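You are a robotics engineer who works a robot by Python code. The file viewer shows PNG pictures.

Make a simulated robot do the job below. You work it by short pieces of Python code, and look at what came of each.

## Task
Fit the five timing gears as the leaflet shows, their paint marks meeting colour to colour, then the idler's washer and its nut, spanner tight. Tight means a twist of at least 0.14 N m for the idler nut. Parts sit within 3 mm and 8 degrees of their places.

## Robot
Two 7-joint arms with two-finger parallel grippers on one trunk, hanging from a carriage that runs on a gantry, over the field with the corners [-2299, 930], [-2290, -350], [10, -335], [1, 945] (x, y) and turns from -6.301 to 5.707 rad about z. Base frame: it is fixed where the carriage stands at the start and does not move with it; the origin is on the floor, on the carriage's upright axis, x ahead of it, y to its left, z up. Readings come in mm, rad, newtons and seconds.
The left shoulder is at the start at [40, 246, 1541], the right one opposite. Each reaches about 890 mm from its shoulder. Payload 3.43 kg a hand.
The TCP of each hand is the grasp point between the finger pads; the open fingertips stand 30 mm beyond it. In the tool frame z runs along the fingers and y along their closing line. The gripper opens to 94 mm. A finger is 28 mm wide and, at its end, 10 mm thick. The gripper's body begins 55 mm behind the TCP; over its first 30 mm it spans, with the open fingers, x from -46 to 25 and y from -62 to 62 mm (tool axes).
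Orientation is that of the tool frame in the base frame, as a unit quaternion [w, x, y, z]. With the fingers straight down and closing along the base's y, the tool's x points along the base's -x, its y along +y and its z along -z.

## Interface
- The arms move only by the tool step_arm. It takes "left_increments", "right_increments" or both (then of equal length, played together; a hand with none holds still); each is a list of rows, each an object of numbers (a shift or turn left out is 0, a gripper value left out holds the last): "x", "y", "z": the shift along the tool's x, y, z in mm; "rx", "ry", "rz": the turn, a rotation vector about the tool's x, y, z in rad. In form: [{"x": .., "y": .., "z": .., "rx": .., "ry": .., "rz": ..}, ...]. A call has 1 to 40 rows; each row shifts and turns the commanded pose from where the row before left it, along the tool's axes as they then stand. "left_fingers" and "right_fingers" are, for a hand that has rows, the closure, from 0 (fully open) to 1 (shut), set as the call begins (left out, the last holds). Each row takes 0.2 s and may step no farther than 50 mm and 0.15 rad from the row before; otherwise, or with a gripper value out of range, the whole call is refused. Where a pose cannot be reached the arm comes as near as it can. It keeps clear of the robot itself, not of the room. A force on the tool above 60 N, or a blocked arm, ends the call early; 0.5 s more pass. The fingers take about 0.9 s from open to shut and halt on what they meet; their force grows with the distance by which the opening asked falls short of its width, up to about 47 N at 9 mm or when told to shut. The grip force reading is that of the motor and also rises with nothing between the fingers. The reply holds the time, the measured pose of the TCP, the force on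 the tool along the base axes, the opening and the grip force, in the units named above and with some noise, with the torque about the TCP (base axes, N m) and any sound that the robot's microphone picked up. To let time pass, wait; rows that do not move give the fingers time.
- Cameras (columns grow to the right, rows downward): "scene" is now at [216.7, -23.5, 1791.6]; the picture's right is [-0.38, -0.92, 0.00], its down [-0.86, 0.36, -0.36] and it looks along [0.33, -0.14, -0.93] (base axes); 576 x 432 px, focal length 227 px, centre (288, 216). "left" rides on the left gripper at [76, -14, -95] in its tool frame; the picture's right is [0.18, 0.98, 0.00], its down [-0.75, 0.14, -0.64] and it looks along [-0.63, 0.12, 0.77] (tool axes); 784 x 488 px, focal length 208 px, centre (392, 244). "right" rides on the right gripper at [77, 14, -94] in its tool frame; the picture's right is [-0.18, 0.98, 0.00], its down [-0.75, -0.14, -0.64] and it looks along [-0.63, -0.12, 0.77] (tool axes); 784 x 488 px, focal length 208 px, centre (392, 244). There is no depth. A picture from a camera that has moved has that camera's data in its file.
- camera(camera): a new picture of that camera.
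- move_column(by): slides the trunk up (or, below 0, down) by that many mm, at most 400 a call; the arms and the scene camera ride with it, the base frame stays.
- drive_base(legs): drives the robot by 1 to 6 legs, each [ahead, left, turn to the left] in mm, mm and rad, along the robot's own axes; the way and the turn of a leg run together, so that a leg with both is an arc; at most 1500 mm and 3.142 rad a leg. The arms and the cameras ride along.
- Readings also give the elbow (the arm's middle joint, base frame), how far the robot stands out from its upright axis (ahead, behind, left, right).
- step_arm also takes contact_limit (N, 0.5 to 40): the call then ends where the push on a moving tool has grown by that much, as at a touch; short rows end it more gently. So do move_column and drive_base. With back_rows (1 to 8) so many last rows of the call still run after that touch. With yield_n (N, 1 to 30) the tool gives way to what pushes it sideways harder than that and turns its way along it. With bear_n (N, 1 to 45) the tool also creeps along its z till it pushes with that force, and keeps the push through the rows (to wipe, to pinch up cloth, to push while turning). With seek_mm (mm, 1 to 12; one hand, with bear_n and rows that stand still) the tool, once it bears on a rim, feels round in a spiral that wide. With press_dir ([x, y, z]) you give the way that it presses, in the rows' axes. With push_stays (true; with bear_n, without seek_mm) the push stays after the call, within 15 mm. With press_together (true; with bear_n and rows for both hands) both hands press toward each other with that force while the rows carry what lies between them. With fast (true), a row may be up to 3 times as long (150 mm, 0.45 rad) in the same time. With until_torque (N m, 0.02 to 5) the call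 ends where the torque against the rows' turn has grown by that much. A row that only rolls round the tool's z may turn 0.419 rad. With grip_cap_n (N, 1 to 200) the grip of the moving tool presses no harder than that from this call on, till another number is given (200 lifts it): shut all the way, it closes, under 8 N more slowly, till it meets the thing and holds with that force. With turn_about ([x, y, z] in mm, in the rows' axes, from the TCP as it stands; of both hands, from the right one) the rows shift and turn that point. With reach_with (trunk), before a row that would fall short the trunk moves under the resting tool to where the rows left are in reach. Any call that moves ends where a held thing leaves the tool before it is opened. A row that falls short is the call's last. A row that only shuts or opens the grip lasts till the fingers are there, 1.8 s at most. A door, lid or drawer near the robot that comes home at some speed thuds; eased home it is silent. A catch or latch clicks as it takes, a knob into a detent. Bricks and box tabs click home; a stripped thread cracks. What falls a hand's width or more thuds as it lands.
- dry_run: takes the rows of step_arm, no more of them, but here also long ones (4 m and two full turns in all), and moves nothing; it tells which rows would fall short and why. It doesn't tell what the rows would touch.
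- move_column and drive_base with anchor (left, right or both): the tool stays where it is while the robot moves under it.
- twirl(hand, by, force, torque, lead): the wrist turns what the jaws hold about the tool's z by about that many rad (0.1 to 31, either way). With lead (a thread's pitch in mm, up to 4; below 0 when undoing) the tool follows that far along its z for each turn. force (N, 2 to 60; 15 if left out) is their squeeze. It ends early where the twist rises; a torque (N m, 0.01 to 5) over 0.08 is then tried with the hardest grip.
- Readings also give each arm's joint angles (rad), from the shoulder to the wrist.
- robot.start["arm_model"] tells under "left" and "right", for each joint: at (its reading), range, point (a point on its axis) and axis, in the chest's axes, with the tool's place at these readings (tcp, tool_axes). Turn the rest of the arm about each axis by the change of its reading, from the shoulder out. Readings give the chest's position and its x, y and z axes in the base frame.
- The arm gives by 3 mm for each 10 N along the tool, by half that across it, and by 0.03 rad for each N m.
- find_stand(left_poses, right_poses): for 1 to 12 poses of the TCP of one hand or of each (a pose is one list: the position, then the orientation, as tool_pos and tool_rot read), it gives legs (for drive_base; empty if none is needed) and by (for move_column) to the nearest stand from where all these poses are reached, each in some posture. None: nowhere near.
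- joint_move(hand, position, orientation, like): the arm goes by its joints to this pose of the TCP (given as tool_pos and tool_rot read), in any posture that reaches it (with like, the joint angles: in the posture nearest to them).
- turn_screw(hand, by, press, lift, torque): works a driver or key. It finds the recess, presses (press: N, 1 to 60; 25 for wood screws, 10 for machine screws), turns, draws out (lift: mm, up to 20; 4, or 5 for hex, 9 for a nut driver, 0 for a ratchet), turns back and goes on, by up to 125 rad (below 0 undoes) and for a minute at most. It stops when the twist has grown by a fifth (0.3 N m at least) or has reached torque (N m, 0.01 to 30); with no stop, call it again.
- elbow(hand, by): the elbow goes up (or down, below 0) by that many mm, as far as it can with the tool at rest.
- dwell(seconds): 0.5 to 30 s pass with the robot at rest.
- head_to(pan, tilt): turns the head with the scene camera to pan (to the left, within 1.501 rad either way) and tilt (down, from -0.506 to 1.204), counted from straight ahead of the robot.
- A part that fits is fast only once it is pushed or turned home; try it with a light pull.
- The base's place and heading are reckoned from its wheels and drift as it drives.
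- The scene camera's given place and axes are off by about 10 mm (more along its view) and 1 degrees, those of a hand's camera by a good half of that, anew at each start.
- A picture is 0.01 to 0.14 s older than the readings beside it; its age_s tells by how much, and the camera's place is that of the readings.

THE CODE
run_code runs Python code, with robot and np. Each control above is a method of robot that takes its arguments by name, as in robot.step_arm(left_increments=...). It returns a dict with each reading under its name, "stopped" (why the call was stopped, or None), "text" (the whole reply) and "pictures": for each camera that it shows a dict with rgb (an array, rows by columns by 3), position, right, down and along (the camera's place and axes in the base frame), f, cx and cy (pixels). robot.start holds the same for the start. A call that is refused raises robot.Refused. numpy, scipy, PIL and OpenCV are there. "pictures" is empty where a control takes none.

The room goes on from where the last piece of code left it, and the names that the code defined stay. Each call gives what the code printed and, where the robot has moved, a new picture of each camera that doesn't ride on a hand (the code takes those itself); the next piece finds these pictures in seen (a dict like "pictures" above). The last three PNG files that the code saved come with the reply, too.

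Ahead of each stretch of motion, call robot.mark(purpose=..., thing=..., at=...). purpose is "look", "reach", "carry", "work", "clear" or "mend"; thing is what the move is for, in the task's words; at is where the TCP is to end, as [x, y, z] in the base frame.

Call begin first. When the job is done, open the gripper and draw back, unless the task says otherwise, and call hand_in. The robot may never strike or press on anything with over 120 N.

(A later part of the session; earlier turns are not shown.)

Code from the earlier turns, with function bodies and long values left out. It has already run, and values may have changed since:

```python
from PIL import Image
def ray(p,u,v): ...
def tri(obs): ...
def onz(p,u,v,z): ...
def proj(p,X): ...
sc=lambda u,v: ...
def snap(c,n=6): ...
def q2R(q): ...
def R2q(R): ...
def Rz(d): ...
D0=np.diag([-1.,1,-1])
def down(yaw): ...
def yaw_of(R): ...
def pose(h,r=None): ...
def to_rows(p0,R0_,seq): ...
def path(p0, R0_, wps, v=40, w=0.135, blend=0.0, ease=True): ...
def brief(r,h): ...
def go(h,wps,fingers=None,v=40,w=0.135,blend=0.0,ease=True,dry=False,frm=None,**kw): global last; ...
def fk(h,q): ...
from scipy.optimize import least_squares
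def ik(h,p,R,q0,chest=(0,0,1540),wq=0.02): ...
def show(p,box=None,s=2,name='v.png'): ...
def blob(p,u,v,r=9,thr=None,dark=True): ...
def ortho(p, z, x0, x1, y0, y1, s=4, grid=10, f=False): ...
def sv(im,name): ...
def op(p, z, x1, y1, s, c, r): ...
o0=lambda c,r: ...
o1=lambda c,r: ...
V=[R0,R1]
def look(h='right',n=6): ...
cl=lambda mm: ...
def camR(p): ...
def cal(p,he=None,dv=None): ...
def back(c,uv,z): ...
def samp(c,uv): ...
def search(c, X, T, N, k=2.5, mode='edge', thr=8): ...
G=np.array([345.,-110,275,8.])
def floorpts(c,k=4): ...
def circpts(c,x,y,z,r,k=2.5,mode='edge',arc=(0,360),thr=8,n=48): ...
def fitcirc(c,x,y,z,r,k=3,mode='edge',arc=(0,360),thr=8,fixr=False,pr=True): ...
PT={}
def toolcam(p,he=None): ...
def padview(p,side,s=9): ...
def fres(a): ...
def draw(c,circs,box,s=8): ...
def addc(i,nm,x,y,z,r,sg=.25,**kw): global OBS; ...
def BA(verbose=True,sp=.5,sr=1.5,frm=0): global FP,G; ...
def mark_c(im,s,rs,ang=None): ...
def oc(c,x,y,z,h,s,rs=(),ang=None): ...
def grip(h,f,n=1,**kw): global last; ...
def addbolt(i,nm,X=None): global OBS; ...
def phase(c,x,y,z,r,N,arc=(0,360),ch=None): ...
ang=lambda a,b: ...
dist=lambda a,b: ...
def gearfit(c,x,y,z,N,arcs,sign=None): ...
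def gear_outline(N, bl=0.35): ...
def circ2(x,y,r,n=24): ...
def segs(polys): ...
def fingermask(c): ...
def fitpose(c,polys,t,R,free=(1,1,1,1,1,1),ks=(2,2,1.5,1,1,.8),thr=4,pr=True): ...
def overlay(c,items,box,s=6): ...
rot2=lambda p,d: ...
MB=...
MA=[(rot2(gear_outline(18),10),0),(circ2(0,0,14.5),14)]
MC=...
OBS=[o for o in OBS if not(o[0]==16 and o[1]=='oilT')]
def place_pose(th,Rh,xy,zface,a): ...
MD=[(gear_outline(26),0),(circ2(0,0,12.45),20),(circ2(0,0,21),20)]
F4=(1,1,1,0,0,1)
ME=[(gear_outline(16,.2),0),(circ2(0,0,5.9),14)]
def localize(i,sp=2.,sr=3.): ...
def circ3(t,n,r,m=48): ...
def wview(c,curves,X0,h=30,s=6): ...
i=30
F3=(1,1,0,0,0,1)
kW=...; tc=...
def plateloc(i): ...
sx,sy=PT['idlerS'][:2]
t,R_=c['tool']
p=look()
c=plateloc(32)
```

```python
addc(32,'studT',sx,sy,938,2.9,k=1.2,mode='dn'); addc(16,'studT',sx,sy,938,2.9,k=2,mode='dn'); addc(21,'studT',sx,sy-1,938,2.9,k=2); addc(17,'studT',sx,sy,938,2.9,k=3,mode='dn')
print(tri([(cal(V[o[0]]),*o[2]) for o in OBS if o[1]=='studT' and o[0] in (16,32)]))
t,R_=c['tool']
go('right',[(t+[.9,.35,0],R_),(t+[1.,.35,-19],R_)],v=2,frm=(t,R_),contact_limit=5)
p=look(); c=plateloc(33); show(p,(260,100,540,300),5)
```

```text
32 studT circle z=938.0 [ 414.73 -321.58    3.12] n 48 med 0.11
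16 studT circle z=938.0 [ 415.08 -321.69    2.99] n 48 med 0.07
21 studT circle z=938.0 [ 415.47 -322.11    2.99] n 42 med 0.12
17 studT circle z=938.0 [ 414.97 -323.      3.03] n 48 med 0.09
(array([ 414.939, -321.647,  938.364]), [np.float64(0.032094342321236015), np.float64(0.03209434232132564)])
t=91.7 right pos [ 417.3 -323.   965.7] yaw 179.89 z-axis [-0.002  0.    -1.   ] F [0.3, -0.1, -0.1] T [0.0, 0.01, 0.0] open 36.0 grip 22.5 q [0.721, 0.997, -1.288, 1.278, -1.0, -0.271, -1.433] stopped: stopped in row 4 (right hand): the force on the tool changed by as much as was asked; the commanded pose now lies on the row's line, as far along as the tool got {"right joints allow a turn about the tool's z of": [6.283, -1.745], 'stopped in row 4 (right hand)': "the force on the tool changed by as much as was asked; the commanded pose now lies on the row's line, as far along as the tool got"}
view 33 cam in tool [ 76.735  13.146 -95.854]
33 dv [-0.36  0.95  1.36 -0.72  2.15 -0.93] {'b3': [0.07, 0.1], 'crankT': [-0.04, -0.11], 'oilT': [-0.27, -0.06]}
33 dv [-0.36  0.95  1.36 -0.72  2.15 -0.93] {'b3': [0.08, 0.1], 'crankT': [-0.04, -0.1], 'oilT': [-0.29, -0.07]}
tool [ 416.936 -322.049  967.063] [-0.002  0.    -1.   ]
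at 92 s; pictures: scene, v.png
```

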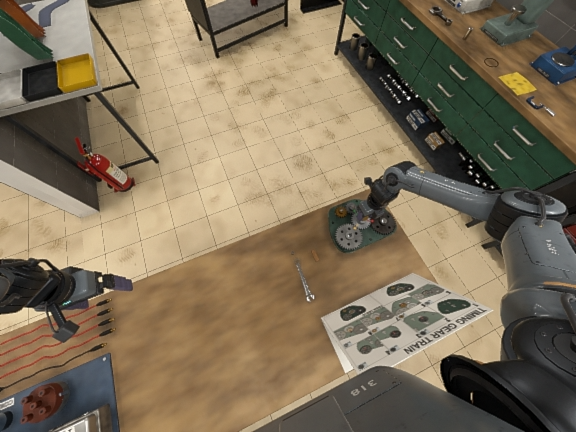

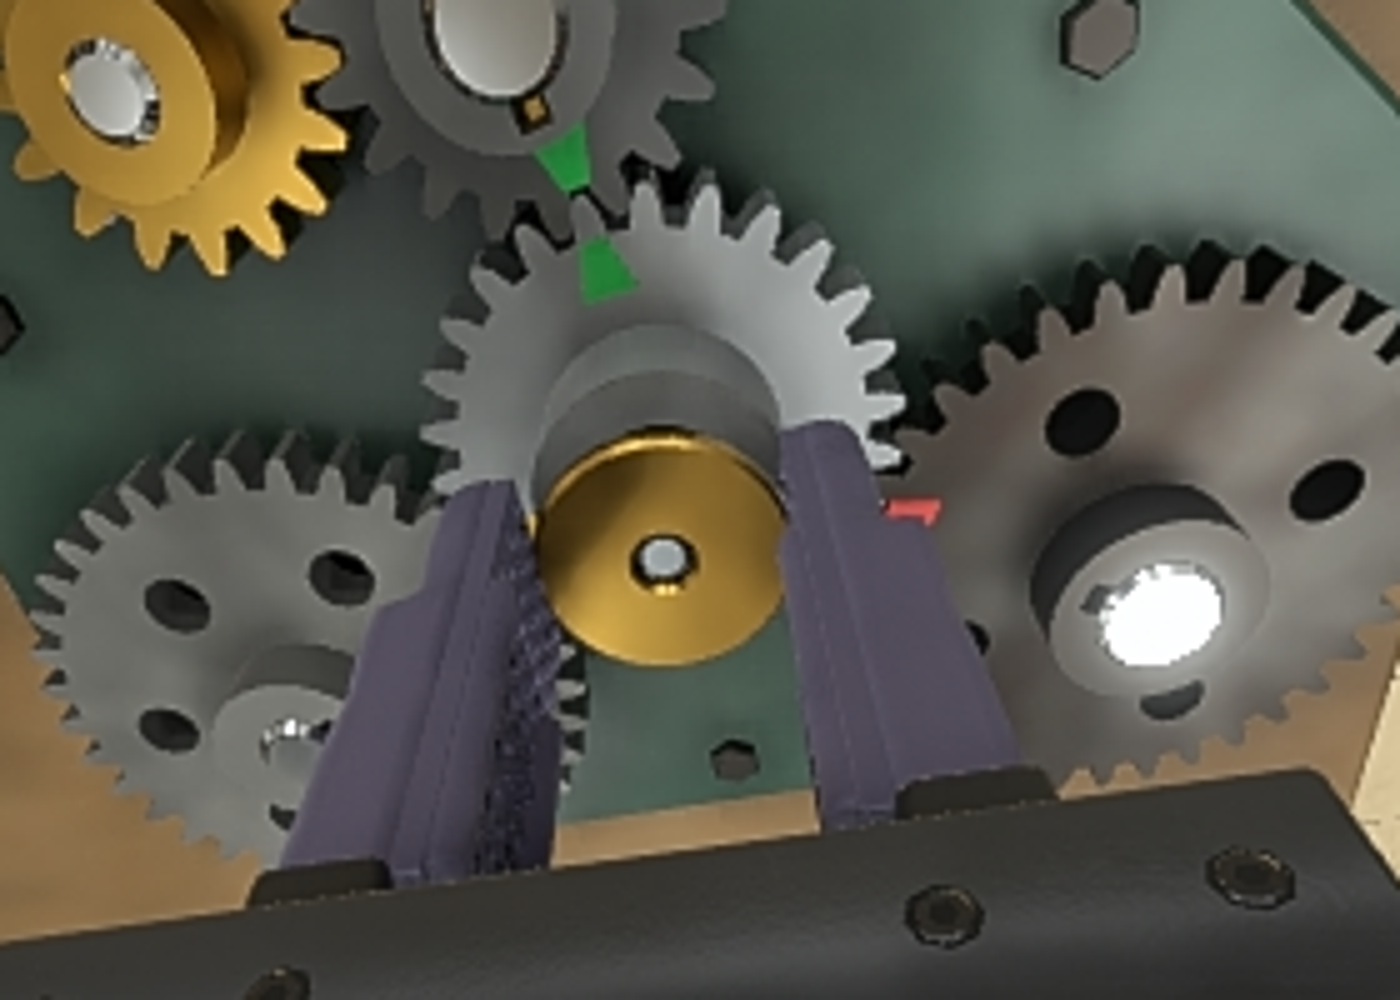

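```python
ims=[]
for j in (30,32,33):
    tc=toolcam(V[j]); 
    if j>30: fitcirc(tc,-2,0,28.7,3,k=1.2,mode='dn')
    fitcirc(tc,-2,0,26.6,18.3,k=1.5,arc=(130,230),fixr=True); fitcirc(tc,-2,0,26.6,4.9,k=1.)
    ims.append(np.array(Image.fromarray(V[j]['rgb']).crop((380,199,406,225)).resize((520,520),Image.BICUBIC)))
sv(np.hstack(ims),'o.png')
```

```text
circle z=26.6 [-1.34 -0.32 18.3 ] n 48 med 0.10
circle z=26.6 [-2.04 -0.23  4.74] n 37 med 0.26
circle z=28.7 [-1.79 -0.2   3.11] n 48 med 0.10
circle z=26.6 [-1.37 -0.33 18.3 ] n 48 med 0.05
circle z=26.6 [-1.87 -0.73  4.46] n 34 med 0.17
circle z=28.7 [-1.82 -0.37  3.11] n 48 med 0.07
circle z=26.6 [-1.51 -0.25 18.3 ] n 48 med 0.10
circle z=26.6 [-2.2  -0.3   4.72] n 41 med 0.27
at 92 s; pictures: o.png
```

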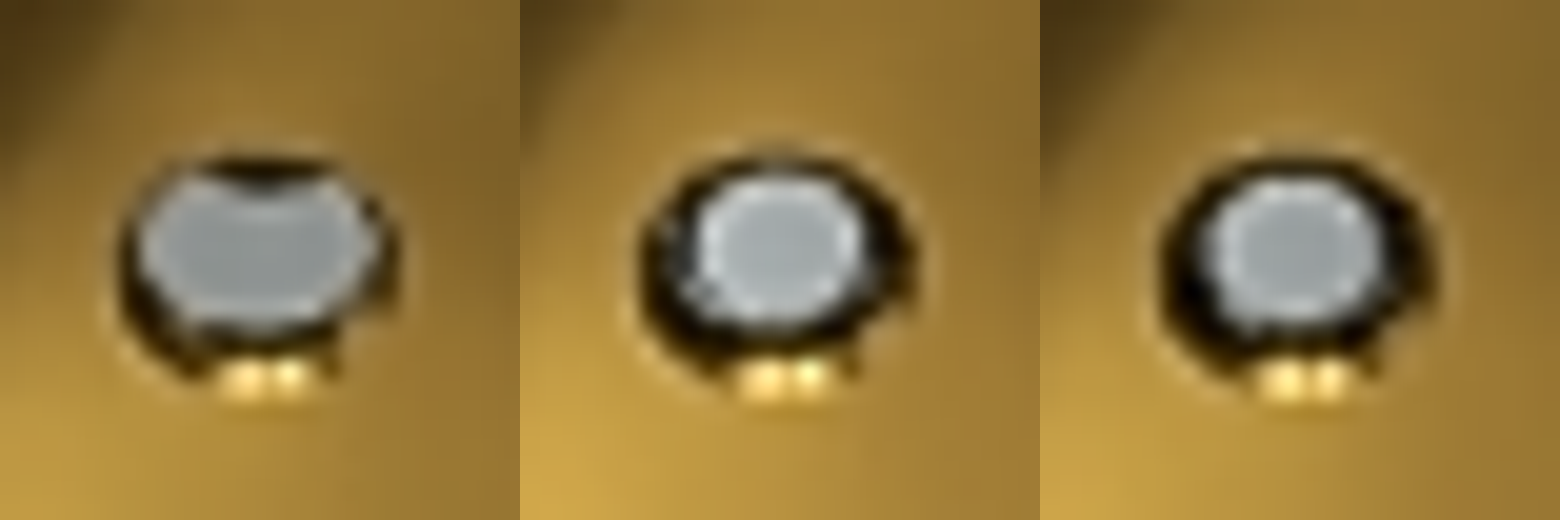

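```python
robot.mark(purpose='work',thing="idler's washer",at=[417,-321.6,953])
last=robot.step_arm(right_increments=[{'z':0}]*3,bear_n=6,seek_mm=2); brief(last,'right')
p=look(); c=plateloc(34); show(p,(260,100,540,300),5)
```

```text
t=95.0 right pos [ 415.6 -321.8  951.5] yaw 179.89 z-axis [-0.002  0.    -1.   ] F [0.3, -0.5, 0.3] T [-0.03, 0.0, 0.0] open 36.0 grip 22.5 q [0.709, 0.969, -1.297, 1.229, -0.97, -0.265, -1.457] stopped: stopped in row 3 (right hand): it sank and bears again, or is held from two sides; the commanded pose is now the measured one {'left_mean force': [-0.08, 0.04, -0.03], 'right_mean force': [-0.97, 0.4, 2.21], "right joints allow a turn about the tool's z of": [6.283, -1.745], 'the right tool went since the first touch': [-0.5, 0.5, -14.5], 'stopped in row 3 (right hand)': 'it sank and bears again, or is held from two sides; the commanded pose is now the measured one'}
view 34 cam in tool [ 76.94   14.446 -94.654]
34 dv [ 1.02  0.2   1.05  0.37  0.41 -0.7 ] {'b3': [0.0, 0.11], 'crankT': [-0.0, -0.13], 'oilT': [-0.18, 0.07]}
34 dv [ 1.03  0.19  1.03  0.37  0.41 -0.71] {'b3': [-0.01, 0.12], 'crankT': [0.02, -0.15], 'oilT': [-0.18, 0.06]}
tool [ 416.632 -321.606  952.534] [-0.002  0.    -1.   ]
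at 95 s; pictures: scene, v.png
```

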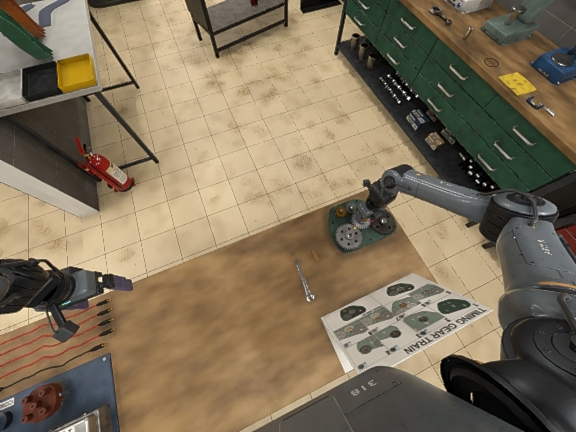

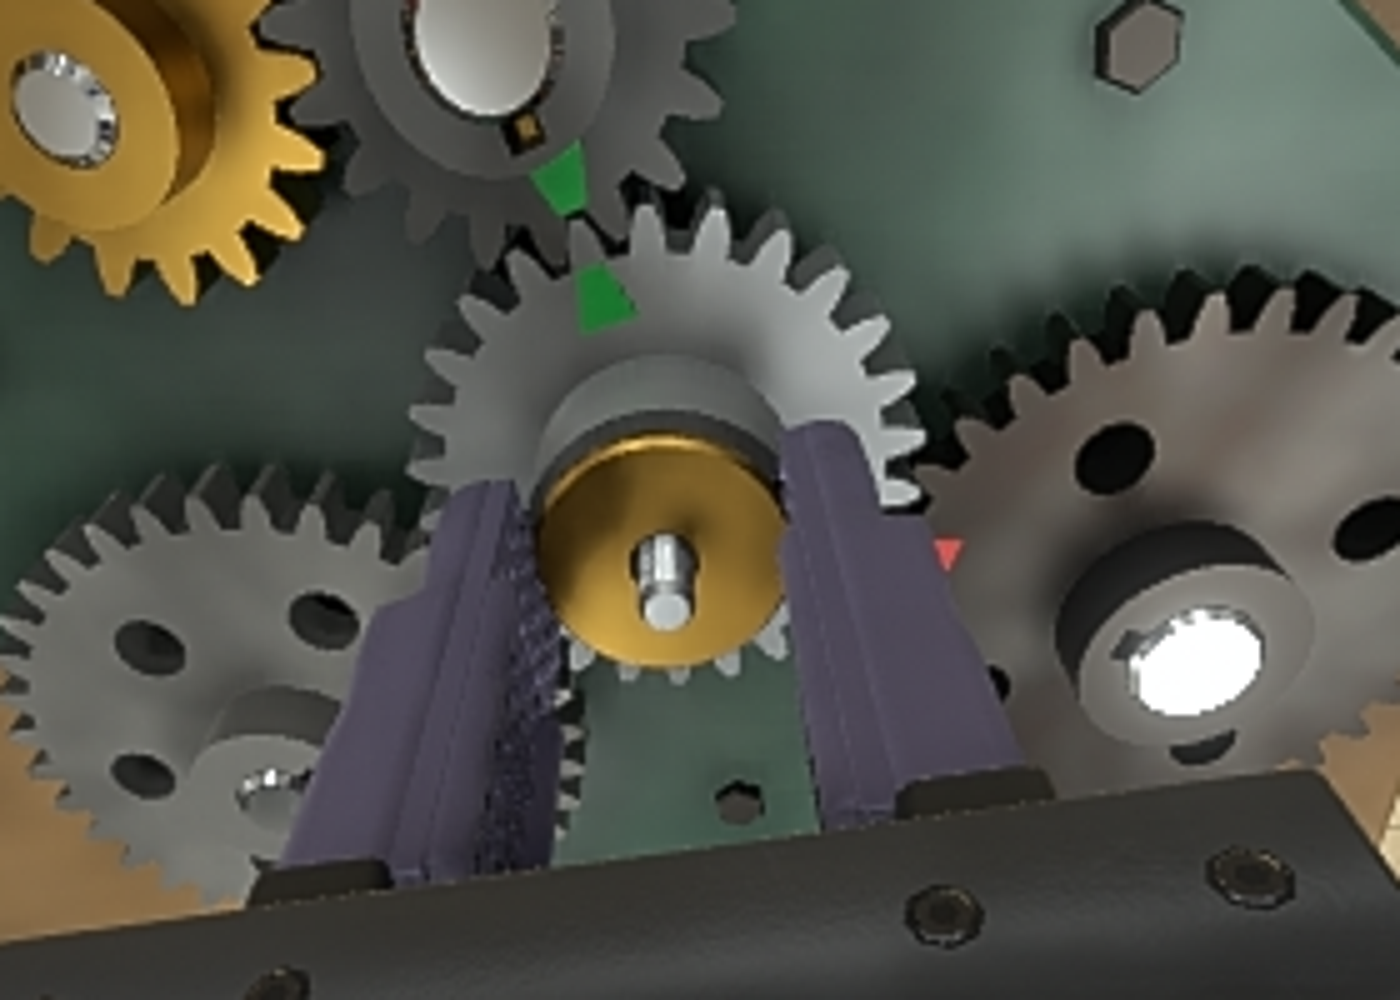

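```python
addc(34,'studT',414.8,-321.6,938.3,3,k=1.2,mode='dn')
print(tri([(cal(V[o[0]]),*o[2]) for o in OBS if o[1]=='studT' and o[0] in (16,32,34)]))
no={27:(160+335/3.5,346/3.5),23:(584,144),18:(156,266),25:(160+160/3.5,871/3.5),26:(160+59/3.5,947/3.5),0:(726.5,15),1:(171.3,210.3)}
hN,e=tri([(cal(V[i]),*uv) for i,uv in no.items()]); print(hN,np.round(e,2))
sv(np.vstack([np.hstack([oc(cal(V[i]),*hN[:2],z,15,12,[4,6.5,7.5]) for i in (27,28,23,18)]) for z in (hN[2],859)]),'o.png')
```

```text
34 studT circle z=938.3 [ 415.02 -321.72    2.98] n 48 med 0.10
(array([ 414.96 , -321.671,  938.293]), [np.float64(0.07819531365897277), np.float64(0.01103231371994653), np.float64(0.06978226741443824)])
[404.507   0.636 867.095] [0.9  0.6  0.9  0.27 0.95 0.58 0.67]
at 95 s; pictures: o.png
```

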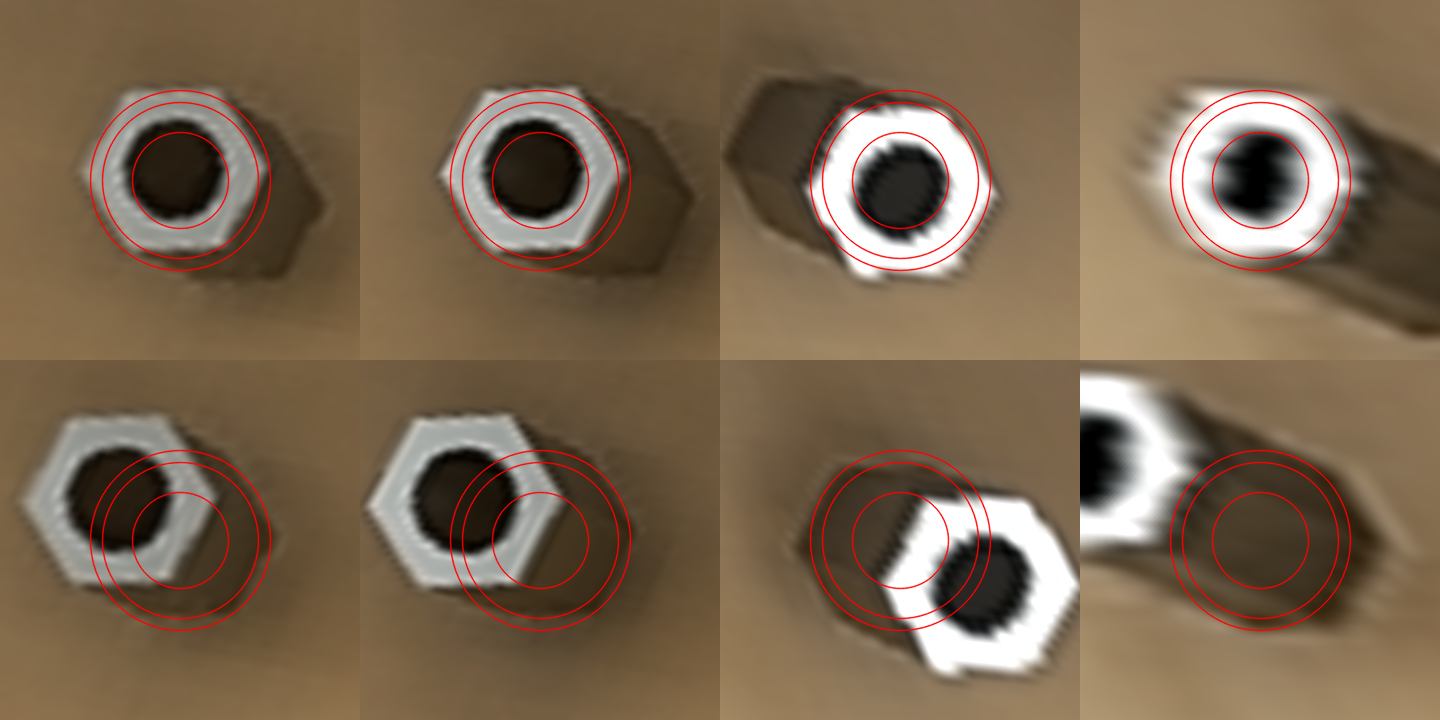

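```python
PT['studT']=np.array([414.96,-321.67,938.3])
p0,R_=pose('right')
robot.mark(purpose='clear',thing="idler's washer",at=(p0+[0,0,30]).tolist())
last=robot.step_arm(right_increments=[{'z':-.4},{'z':0},{'z':0}],right_fingers=cl(46)); brief(last,'right')
assert last['right_opening']>41
p0,R_=pose('right')
robot.mark(purpose='reach',thing="idler nut",at=[404.7,.8,891.5])
go('right',[(p0+[0,0,35],R_),([408,-150,985],down(198)),([404.7,-10,950],down(210)),([404.7,.8,925],down(210))],v=34,blend=.7)
p=look(); show(p)
```

```text
t=96.2 right pos [ 415.5 -321.3  951.9] yaw 179.89 z-axis [-0.002  0.    -1.   ] F [0.3, 0.5, 0.1] T [0.0, 0.0, -0.04] open 46.0 grip 0.1 q [0.709, 0.969, -1.297, 1.232, -0.972, -0.267, -1.456] stopped: None {'left_mean force': [-0.17, -0.26, 0.31], 'right_mean force': [-0.07, -0.08, -0.14], "right joints allow a turn about the tool's z of": [6.283, -1.745]}
t=99.1 right pos [405.3   1.1 925.7] yaw -149.73 z-axis [-0.003  0.001 -1.   ] F [0.2, 0.1, 0.6] T [0.01, -0.01, 0.01] open 46.0 grip 0.0 q [0.764, 0.417, -1.452, 1.271, -1.072, -0.604, -1.445] stopped: None {"right joints allow a turn about the tool's z of": [6.283, -2.269]}
view 35 cam in tool [ 75.878  13.565 -93.441]
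at 99 s; pictures: scene, v.png
```

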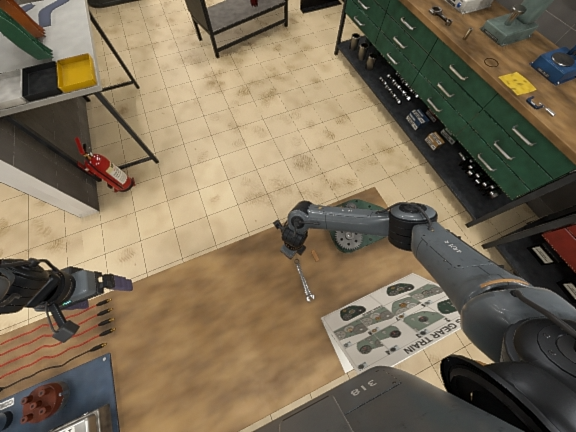

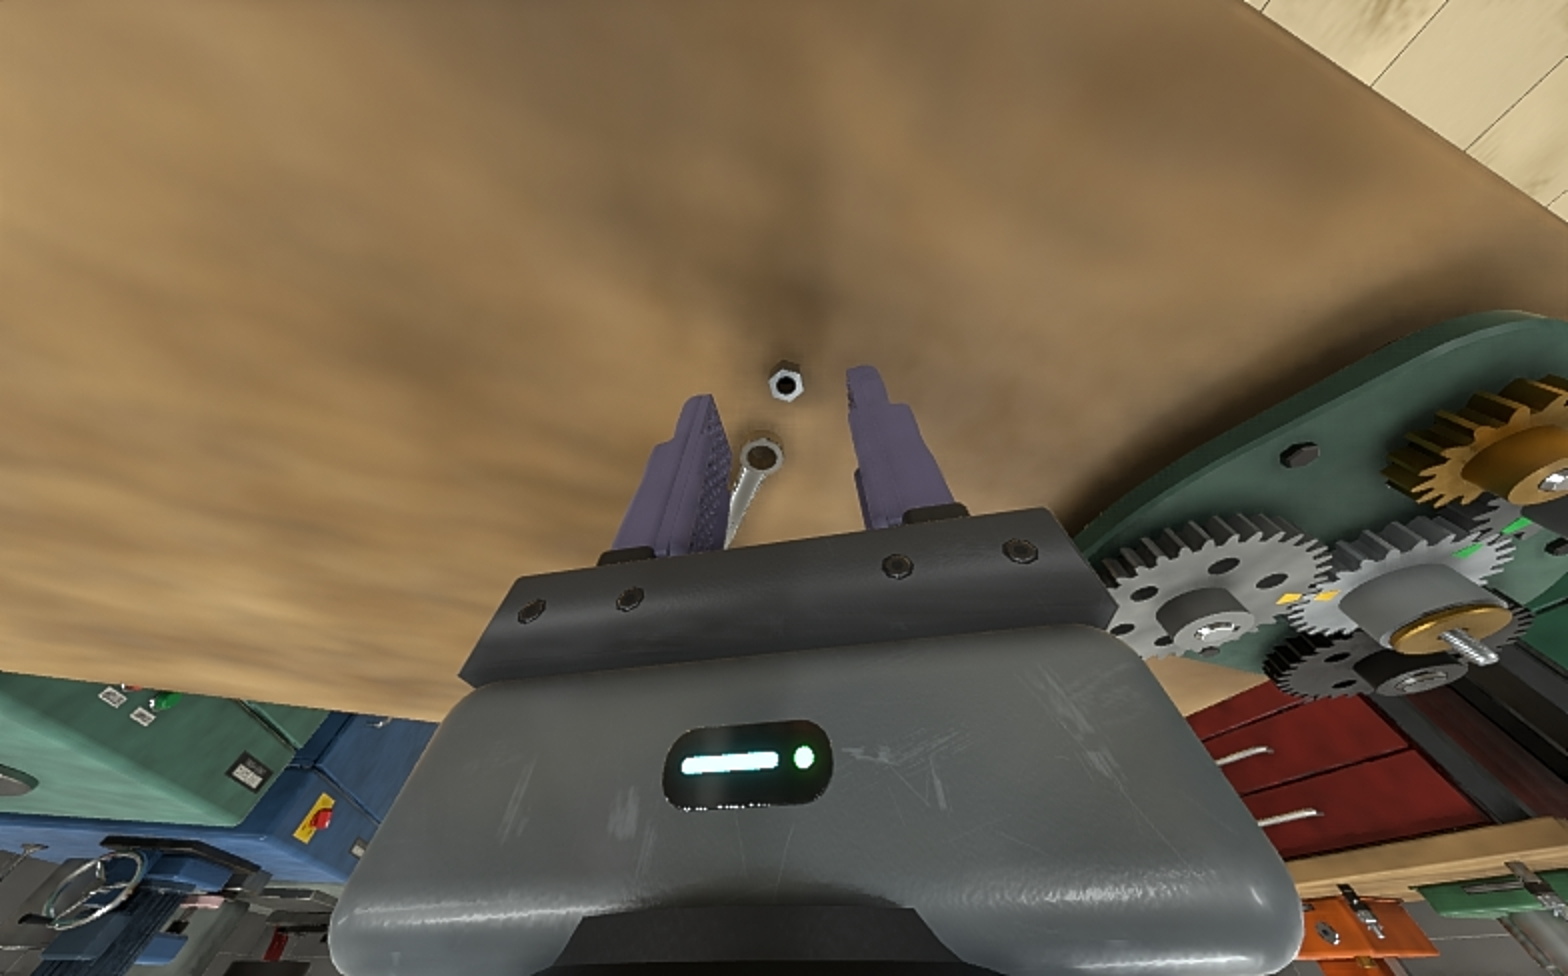

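```python
c=cal(V[35]); k=fitcirc(c,404.7,.8,867.8,4,mode='up',k=2)
def hexp(af,sub=4):
    v=np.array([[np.cos(a),np.sin(a)] for a in np.radians(np.arange(7)*60)])*af/np.sqrt(3)
    return np.array([v[i]+(v[i+1]-v[i])*j/sub for i in range(6) for j in range(sub)])
MN=[(hexp(13),0),(circ2(0,0,4.05),0)]
tN,RN=fitpose(c,MN,k['c'],Rz(30),free=F3)
yN=180+np.degrees(np.arctan2(RN[1,0],RN[0,0]))
go('right',[([tN[0],tN[1],892],down(yN))],v=8,frm=c['tool'],fingers=cl(26))
p=look(); show(p,(290,130,500,290),7)
tc=toolcam(p); zt=p['pose'][0][2]-867.8
fitcirc(tc,0,0,zt,4,mode='up',k=2); fitpose(tc,MN,[0,0,zt],D0,free=F3)
```

```text
circle z=867.8 [404.25   0.36   4.07] n 48 med 0.05
pose [404.23   0.35 867.8 ] axis [0. 0. 1.] ang 32.38 n 48 med 0.10
t=100.8 right pos [404.5   1.3 893.3] yaw -148.06 z-axis [ 0.003 -0.001 -1.   ] F [0.0, -0.1, 0.4] T [-0.01, 0.01, 0.0] open 25.8 grip 0.0 q [0.744, 0.37, -1.497, 1.15, -0.969, -0.571, -1.555] stopped: None {"right joints allow a turn about the tool's z of": [6.109, -2.094]}
view 36 cam in tool [ 76.189  14.886 -93.059]
circle z=25.5 [-1.77  0.03  4.16] n 48 med 0.09
pose [-1.74  0.05 25.5 ] axis [ 0.  0. -1.] ang 178.62 n 48 med 0.21
at 101 s; pictures: scene, v.png
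```

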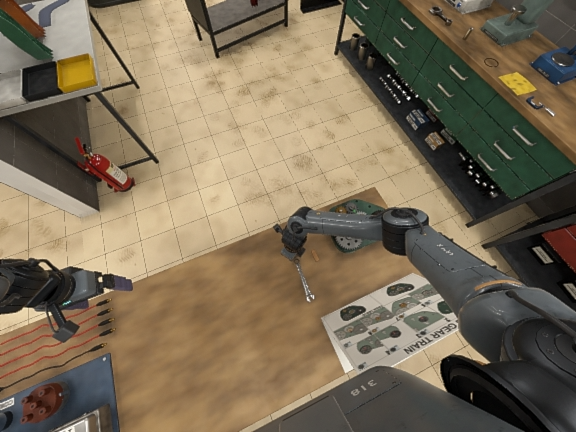

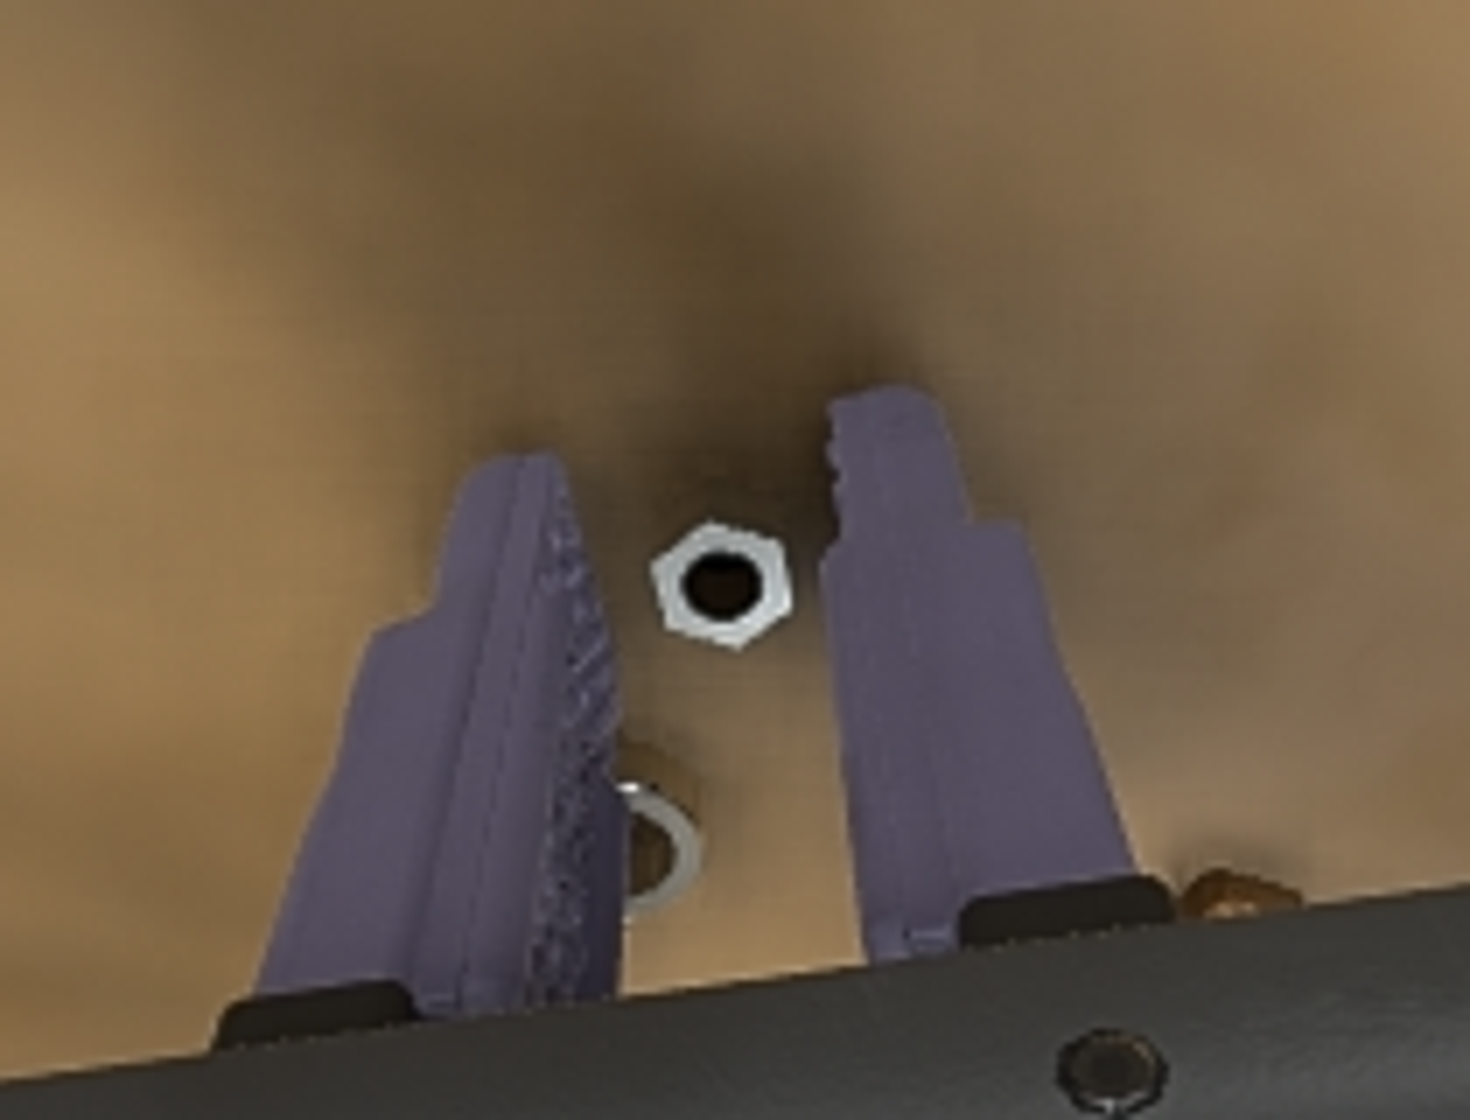

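```python
WORLD=[(MC,np.array([371.2,-239.55,900.95]),Rz(-60.5)),(MB,np.array([372.7,-404.35,901.2]),Rz(63.73)),(MD[:1]+[(circ2(0,0,21),20)],np.array([415.35,-321.8,901.2]),Rz(6.77)),(ME[:1]+[(circ2(0,0,13),14)],np.array([483.1,-262.3,901.2]),Rz(-6.0)),(MA,np.array([480.65,-313.3,901.2]),Rz(190.1))]
def gearloc(i,ks=(2,2,1.5,1,1,.8),thr=5,sp=2.,sr=2.5):
    p=V[i]; p['fl']=floorpts(cal(p),2.5); X=[];T=[]
    for polys,t,R in WORLD:
        a,b=segs(polys); X.append(a@R.T+t); T.append(b@R.T)
    X=np.vstack(X); T=np.vstack(T); dv=p.get('dv',np.zeros(6)); fm=fingermask(p)
    th=G[3]*1e-3; E=[np.array([np.cos(th),np.sin(th),0]),np.array([-np.sin(th),np.cos(th),0])]; o=np.array([G[0],G[1],0])
    for k in ks:
        c=cal(p,None,dv); uv=proj(c,X); tt=proj(c,X+.01*T)-uv; tt/=np.linalg.norm(tt,axis=1)[:,None]; n=np.c_[-tt[:,1],tt[:,0]]
        ok=(uv[:,0]>4)&(uv[:,0]<780)&(uv[:,1]>4)&(uv[:,1]<484)&((X-c['position'])@c['along']>10); ii=np.clip(uv.astype(int),0,[783,487]); ok&=~fm[ii[:,1],ii[:,0]]
        s=np.arange(-k-.5,k+.501,.1); prf=samp(c,uv[:,None]+n[:,None]*s[None,:,None])
        r=np.linalg.norm(prf[:,10:]-prf[:,:-10],axis=-1)/1.73; j=r.argmax(1); ok&=(r.max(1)>thr)&(j>0)&(j<r.shape[1]-1)
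        e=(uv+n*s[5:-5][j][:,None])[ok]; Xo=X[ok]; no=n[ok]
        def f(dv):
            c=cal(p,None,dv); out=[((proj(c,Xo)-e)*no).sum(1),dv/np.r_[sp,sp,sp,sr,sr,sr]*.3]
            for a,(uv,sc,idx) in zip(E,p['fl']):
                if len(uv): out.append(((back(c,uv,0)-o)@a-idx*G[2])*sc*2)
            return np.concatenate(out)
        so=least_squares(f,dv,loss='cauchy',f_scale=.35); dv=so.x
    p['dv']=dv; c=cal(p); print(i,'dv',dv.round(2),'n',ok.sum(),'med %.2f'%np.median(abs(so.fun[:ok.sum()])),'tool',c['tool'][0],c['tool'][1][:,2],'yaw %.2f'%yaw_of(c['tool'][1])); return c
for i in (27,28,35,36): gearloc(i)
ob=[]
for i in (27,28,35,36):
    k=fitcirc(cal(V[i]),404.5,.6,867.8,4,mode='up',k=2); ob.append((cal(V[i]),*k['cuv']))
hN,e=tri(ob); print(hN,e); t,R_=cal(V[36])['tool']; print('nut top in tool',R_.T@(hN-t))
```

```text
27 dv [-0.08 -1.03 -0.02 -1.07 -1.01  1.63] n 314 med 0.19 tool [306.12  -88.029 924.784] [ 0.28  0.   -0.96] yaw -179.58
28 dv [-0.5  -0.87  0.57 -0.08 -1.37 -0.03] n 225 med 0.12 tool [318.202 -88.575 893.17 ] [ 0.281  0.002 -0.96 ] yaw -179.53
35 dv [ 0.06 -0.75  0.58 -0.63 -1.03 -0.17] n 1092 med 0.20 tool [405.36    0.35  926.276] [-0.001  0.001 -1.   ] yaw -149.77
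36 dv [ 0.61 -0.48 -0.45 -1.47 -1.63 -0.02] n 857 med 0.19 tool [405.114   0.817 892.846] [ 0.003 -0.003 -1.   ] yaw -148.04
circle z=867.8 [404.98  -0.22   4.18] n 48 med 0.10
circle z=867.8 [404.9    0.31   4.19] n 48 med 0.02
circle z=867.8 [404.11  -0.52   4.08] n 48 med 0.00
circle z=867.8 [403.96  -0.13   4.14] n 48 med 0.09
[404.584  -0.298 868.581] [np.float64(0.36944690012849263), np.float64(0.0917246013851439), np.float64(0.13319272904146168), np.float64(0.3921949641050523)]
nut top in tool [-1.056  0.56  24.266]
at 101 s; pictures: none, as the robot has not moved
```

```python
last=robot.step_arm(right_increments=[{'x':-1.1,'z':1.3},{'z':0},{'z':0},{'z':0}],right_fingers=1.0,grip_cap_n=30); brief(last,'right')
p=look(); gearloc(37); fitcirc(toolcam(p),0,0,cal(p)['tool'][0][2]-868.6,4,mode='up',k=2)
assert 11<last['right_opening']<14.5
sx,sy,sz=PT['studT']
robot.mark(purpose='carry',thing="idler nut",at=[sx,sy,970])
p0,R_=pose('right')
go('right',[(p0+[0,0,50],down(214)),([408,-110,990],down(230)),([sx,sy+30,998],down(257)),([sx,sy,980],down(260))],v=34,blend=.7)
p=look(); c=gearloc(38); show(p,(160,0,620,300),3.5); fitcirc(toolcam(p),0,0,cal(V[37])['tool'][0][2]-868.6,4,mode='up',k=2)
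```

```text
t=102.1 right pos [403.8  -0.1 891. ] yaw -147.59 z-axis [ 0.001 -0.002 -1.   ] F [-0.1, -0.2, 0.7] T [-0.03, -0.01, 0.02] open 12.4 grip 23.7 q [0.742, 0.374, -1.503, 1.154, -0.963, -0.571, -1.562] stopped: None {'left_mean force': [-0.15, 0.53, 0.07], 'right_mean force': [0.04, -0.33, -0.06], "right joints allow a turn about the tool's z of": [5.934, -2.094]}
view 37 cam in tool [ 75.103  15.201 -93.513]
37 dv [-0.6  -0.41  0.36 -0.9  -3.85 -0.1 ] n 829 med 0.20 tool [403.201  -0.511 891.363] [ 0.004 -0.003 -1.   ] yaw -147.57
circle z=22.8 [ 1.25 -0.33  4.02] n 46 med 0.20
t=105.1 right pos [ 411.6 -322.4  977.7] yaw -100.14 z-axis [ 0.006  0.002 -1.   ] F [0.7, -0.3, -0.5] T [-0.04, -0.01, -0.03] open 12.2 grip 25.7 q [0.901, 1.045, -1.567, 1.356, -0.922, -0.19, -2.716] stopped: None {"right joints allow a turn about the tool's z of": [6.283, -0.349]}
view 38 cam in tool [ 77.033  14.828 -94.567]
38 dv [ 1.17 -0.24  0.42 -1.41 -0.35 -0.35] n 1066 med 0.20 tool [ 412.77  -322.644  978.124] [ 0.006  0.003 -1.   ] yaw -100.17
circle z=22.8 [ 0.37 -0.34  3.34] n 35 med 0.14
at 105 s; pictures: scene, v.png
```

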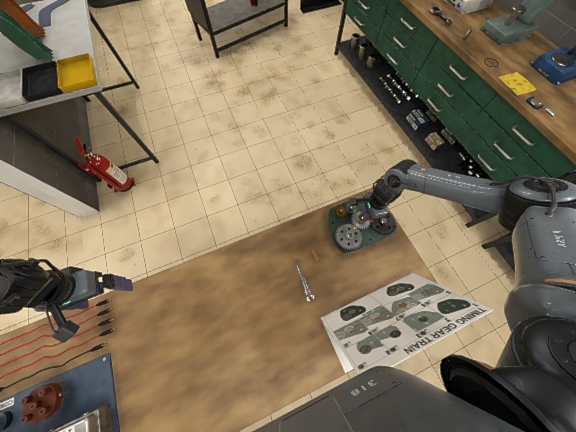

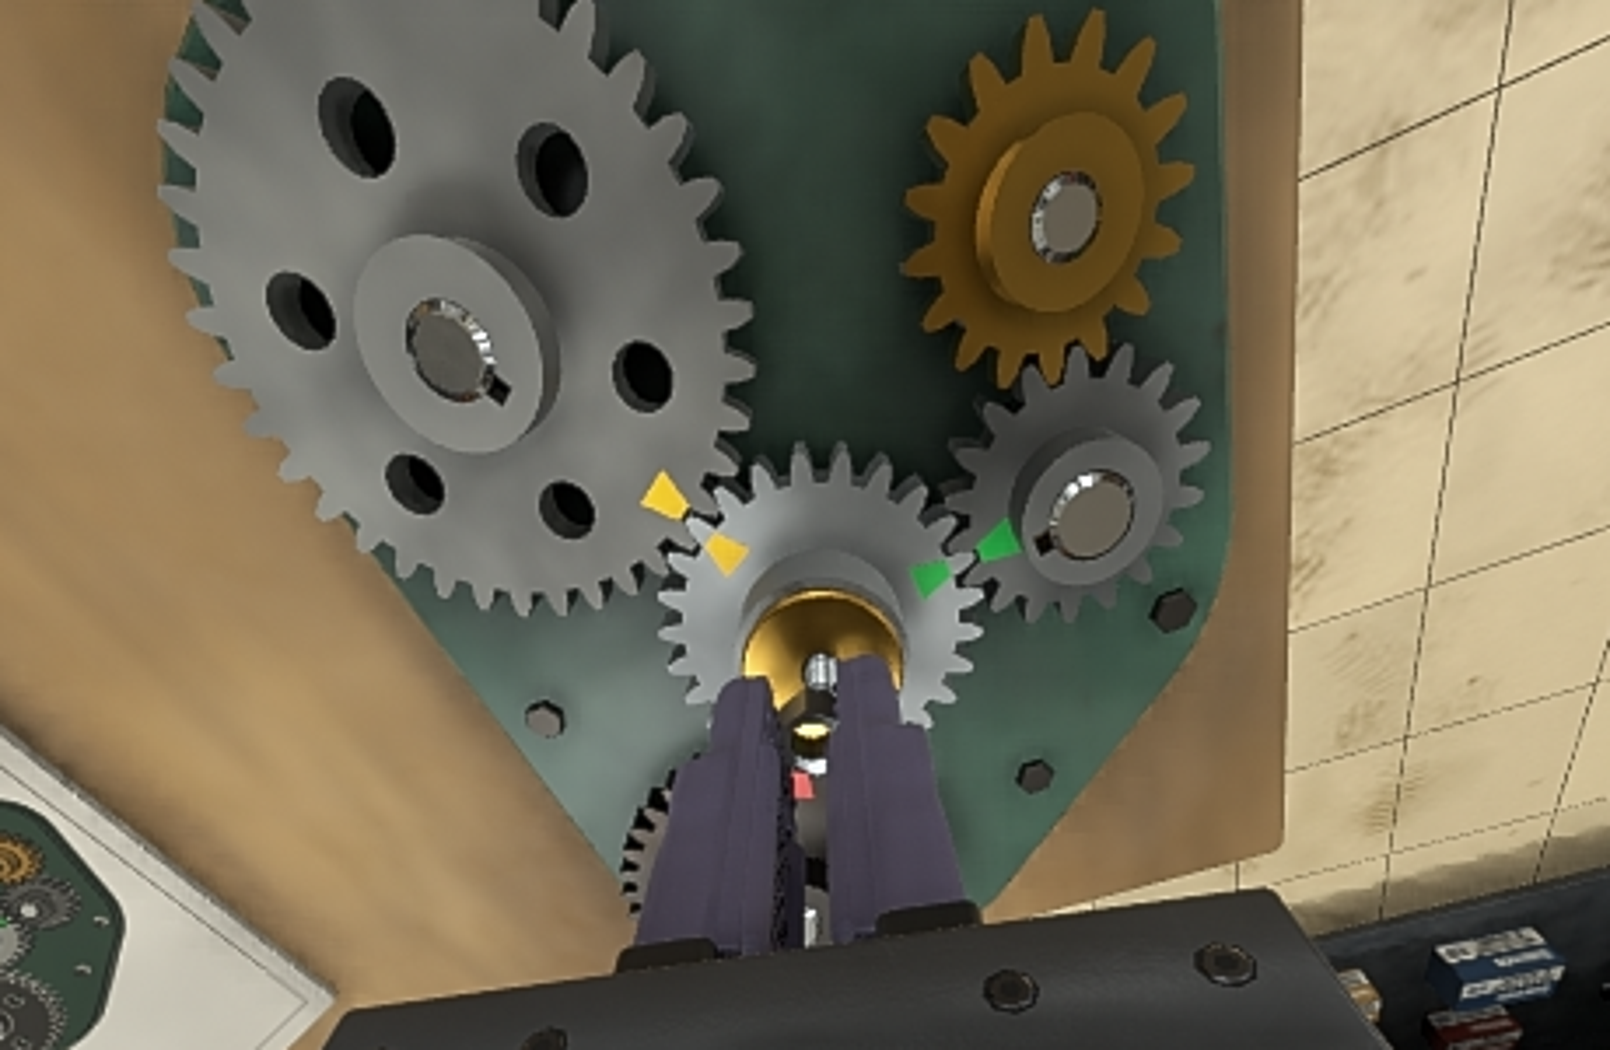

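```python
tNh=np.array([1.1,0,32.8]); t,R_=cal(V[38])['tool']; Rt=down(260)
tg=np.array([sx,sy,sz+1.5])-Rt@tNh
go('right',[(tg,Rt)],v=3,frm=(t,R_))
p=look(); c=gearloc(39); t,R_=c['tool']; print('nut bottom',t+R_@tNh,PT['studT'])
sv(np.hstack([overlay(toolcam(V[i]),[([(hexp(13),0),(circ2(0,0,4.05),0),(hexp(13),10)],np.array([1.1,0,22.8]),np.eye(3))],(372,180,412,230),13) for i in (37,38,39)]),'o.png')
```

```text
t=106.2 right pos [ 414.5 -322.5  971.9] yaw -100.14 z-axis [-0.007 -0.004 -1.   ] F [0.1, -0.7, -1.1] T [0.03, 0.01, -0.02] open 12.2 grip 26.3 q [0.902, 1.023, -1.571, 1.323, -0.93, -0.185, -2.721] stopped: None {"right joints allow a turn about the tool's z of": [6.283, -0.349]}
view 39 cam in tool [ 78.177  14.762 -95.381]
39 dv [ 0.51 -0.07  1.44 -0.78 -0.59 -0.73] n 1059 med 0.20 tool [ 415.011 -322.574  973.342] [-0.006 -0.002 -1.   ] yaw -100.24
nut bottom [ 415.024 -321.546  940.539] [ 414.96 -321.67  938.3 ]
at 106 s; pictures: scene, o.png
```

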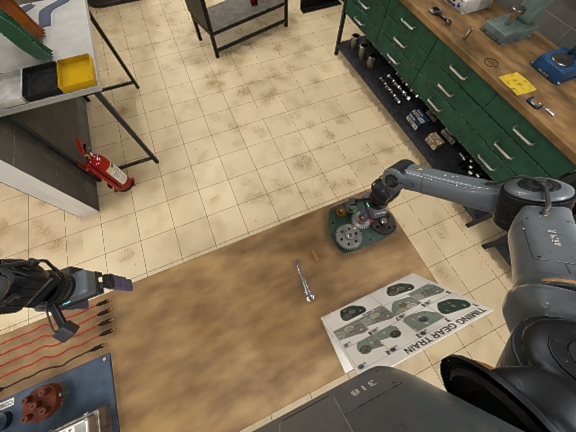

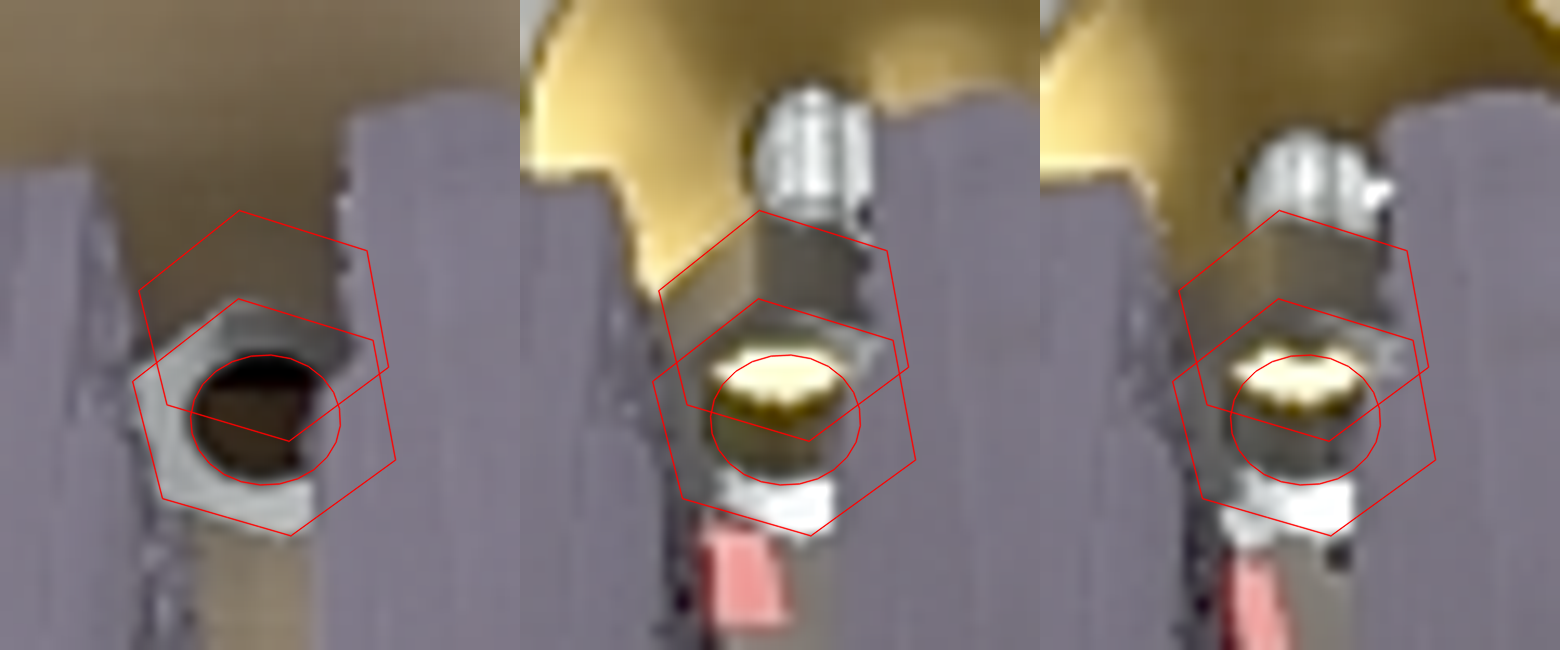

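```python
last=robot.step_arm(right_increments=[{'z':1.2}]*7,contact_limit=3); brief(last,'right')
p=look(); c=gearloc(40)
robot.mark(purpose='work',thing="idler nut",at=[sx,sy,958])
last=robot.step_arm(right_increments=[{'rz':.14}]*38,turn_about=[1.1,0,28],bear_n=5,until_torque=.25); brief(last,'right')
p=look(); c=gearloc(41); show(p,(260,100,540,300),5)
```

```text
t=108.0 right pos [ 415. -323.  965.] yaw -100.23 z-axis [-0.006 -0.005 -1.   ] F [-1.3, -0.9, 0.6] T [-0.02, 0.02, -0.02] open 12.2 grip 25.9 q [0.892, 1.005, -1.576, 1.297, -0.916, -0.183, -2.728] stopped: None {"right joints allow a turn about the tool's z of": [6.283, -0.349]}
view 40 cam in tool [ 76.653  14.746 -94.449]
40 dv [ 0.38  0.54  0.59 -0.16 -0.76 -1.  ] n 1053 med 0.20 tool [ 415.379 -322.455  965.592] [-0.007 -0.004 -1.   ] yaw -100.25
t=116.1 right pos [ 416.  -321.8  960.8] yaw -45.03 z-axis [-0.008 -0.003 -1.   ] F [-2.6, -1.5, 5.5] T [0.02, 0.05, 0.01] open 12.2 grip 26.6 q [0.276, 0.761, -0.377, 1.18, -1.232, -0.709, 2.119] stopped: None {"right joints allow a turn about the tool's z of": [5.236, -5.585]}
view 41 cam in tool [ 77.031  13.018 -93.455]
41 dv [ 0.2  -0.66  0.82  0.5  -0.97  3.39] n 1171 med 0.20 tool [ 416.203 -322.462  961.619] [-0.005 -0.004 -1.   ] yaw -44.83
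at 116 s; pictures: scene, v.png
```

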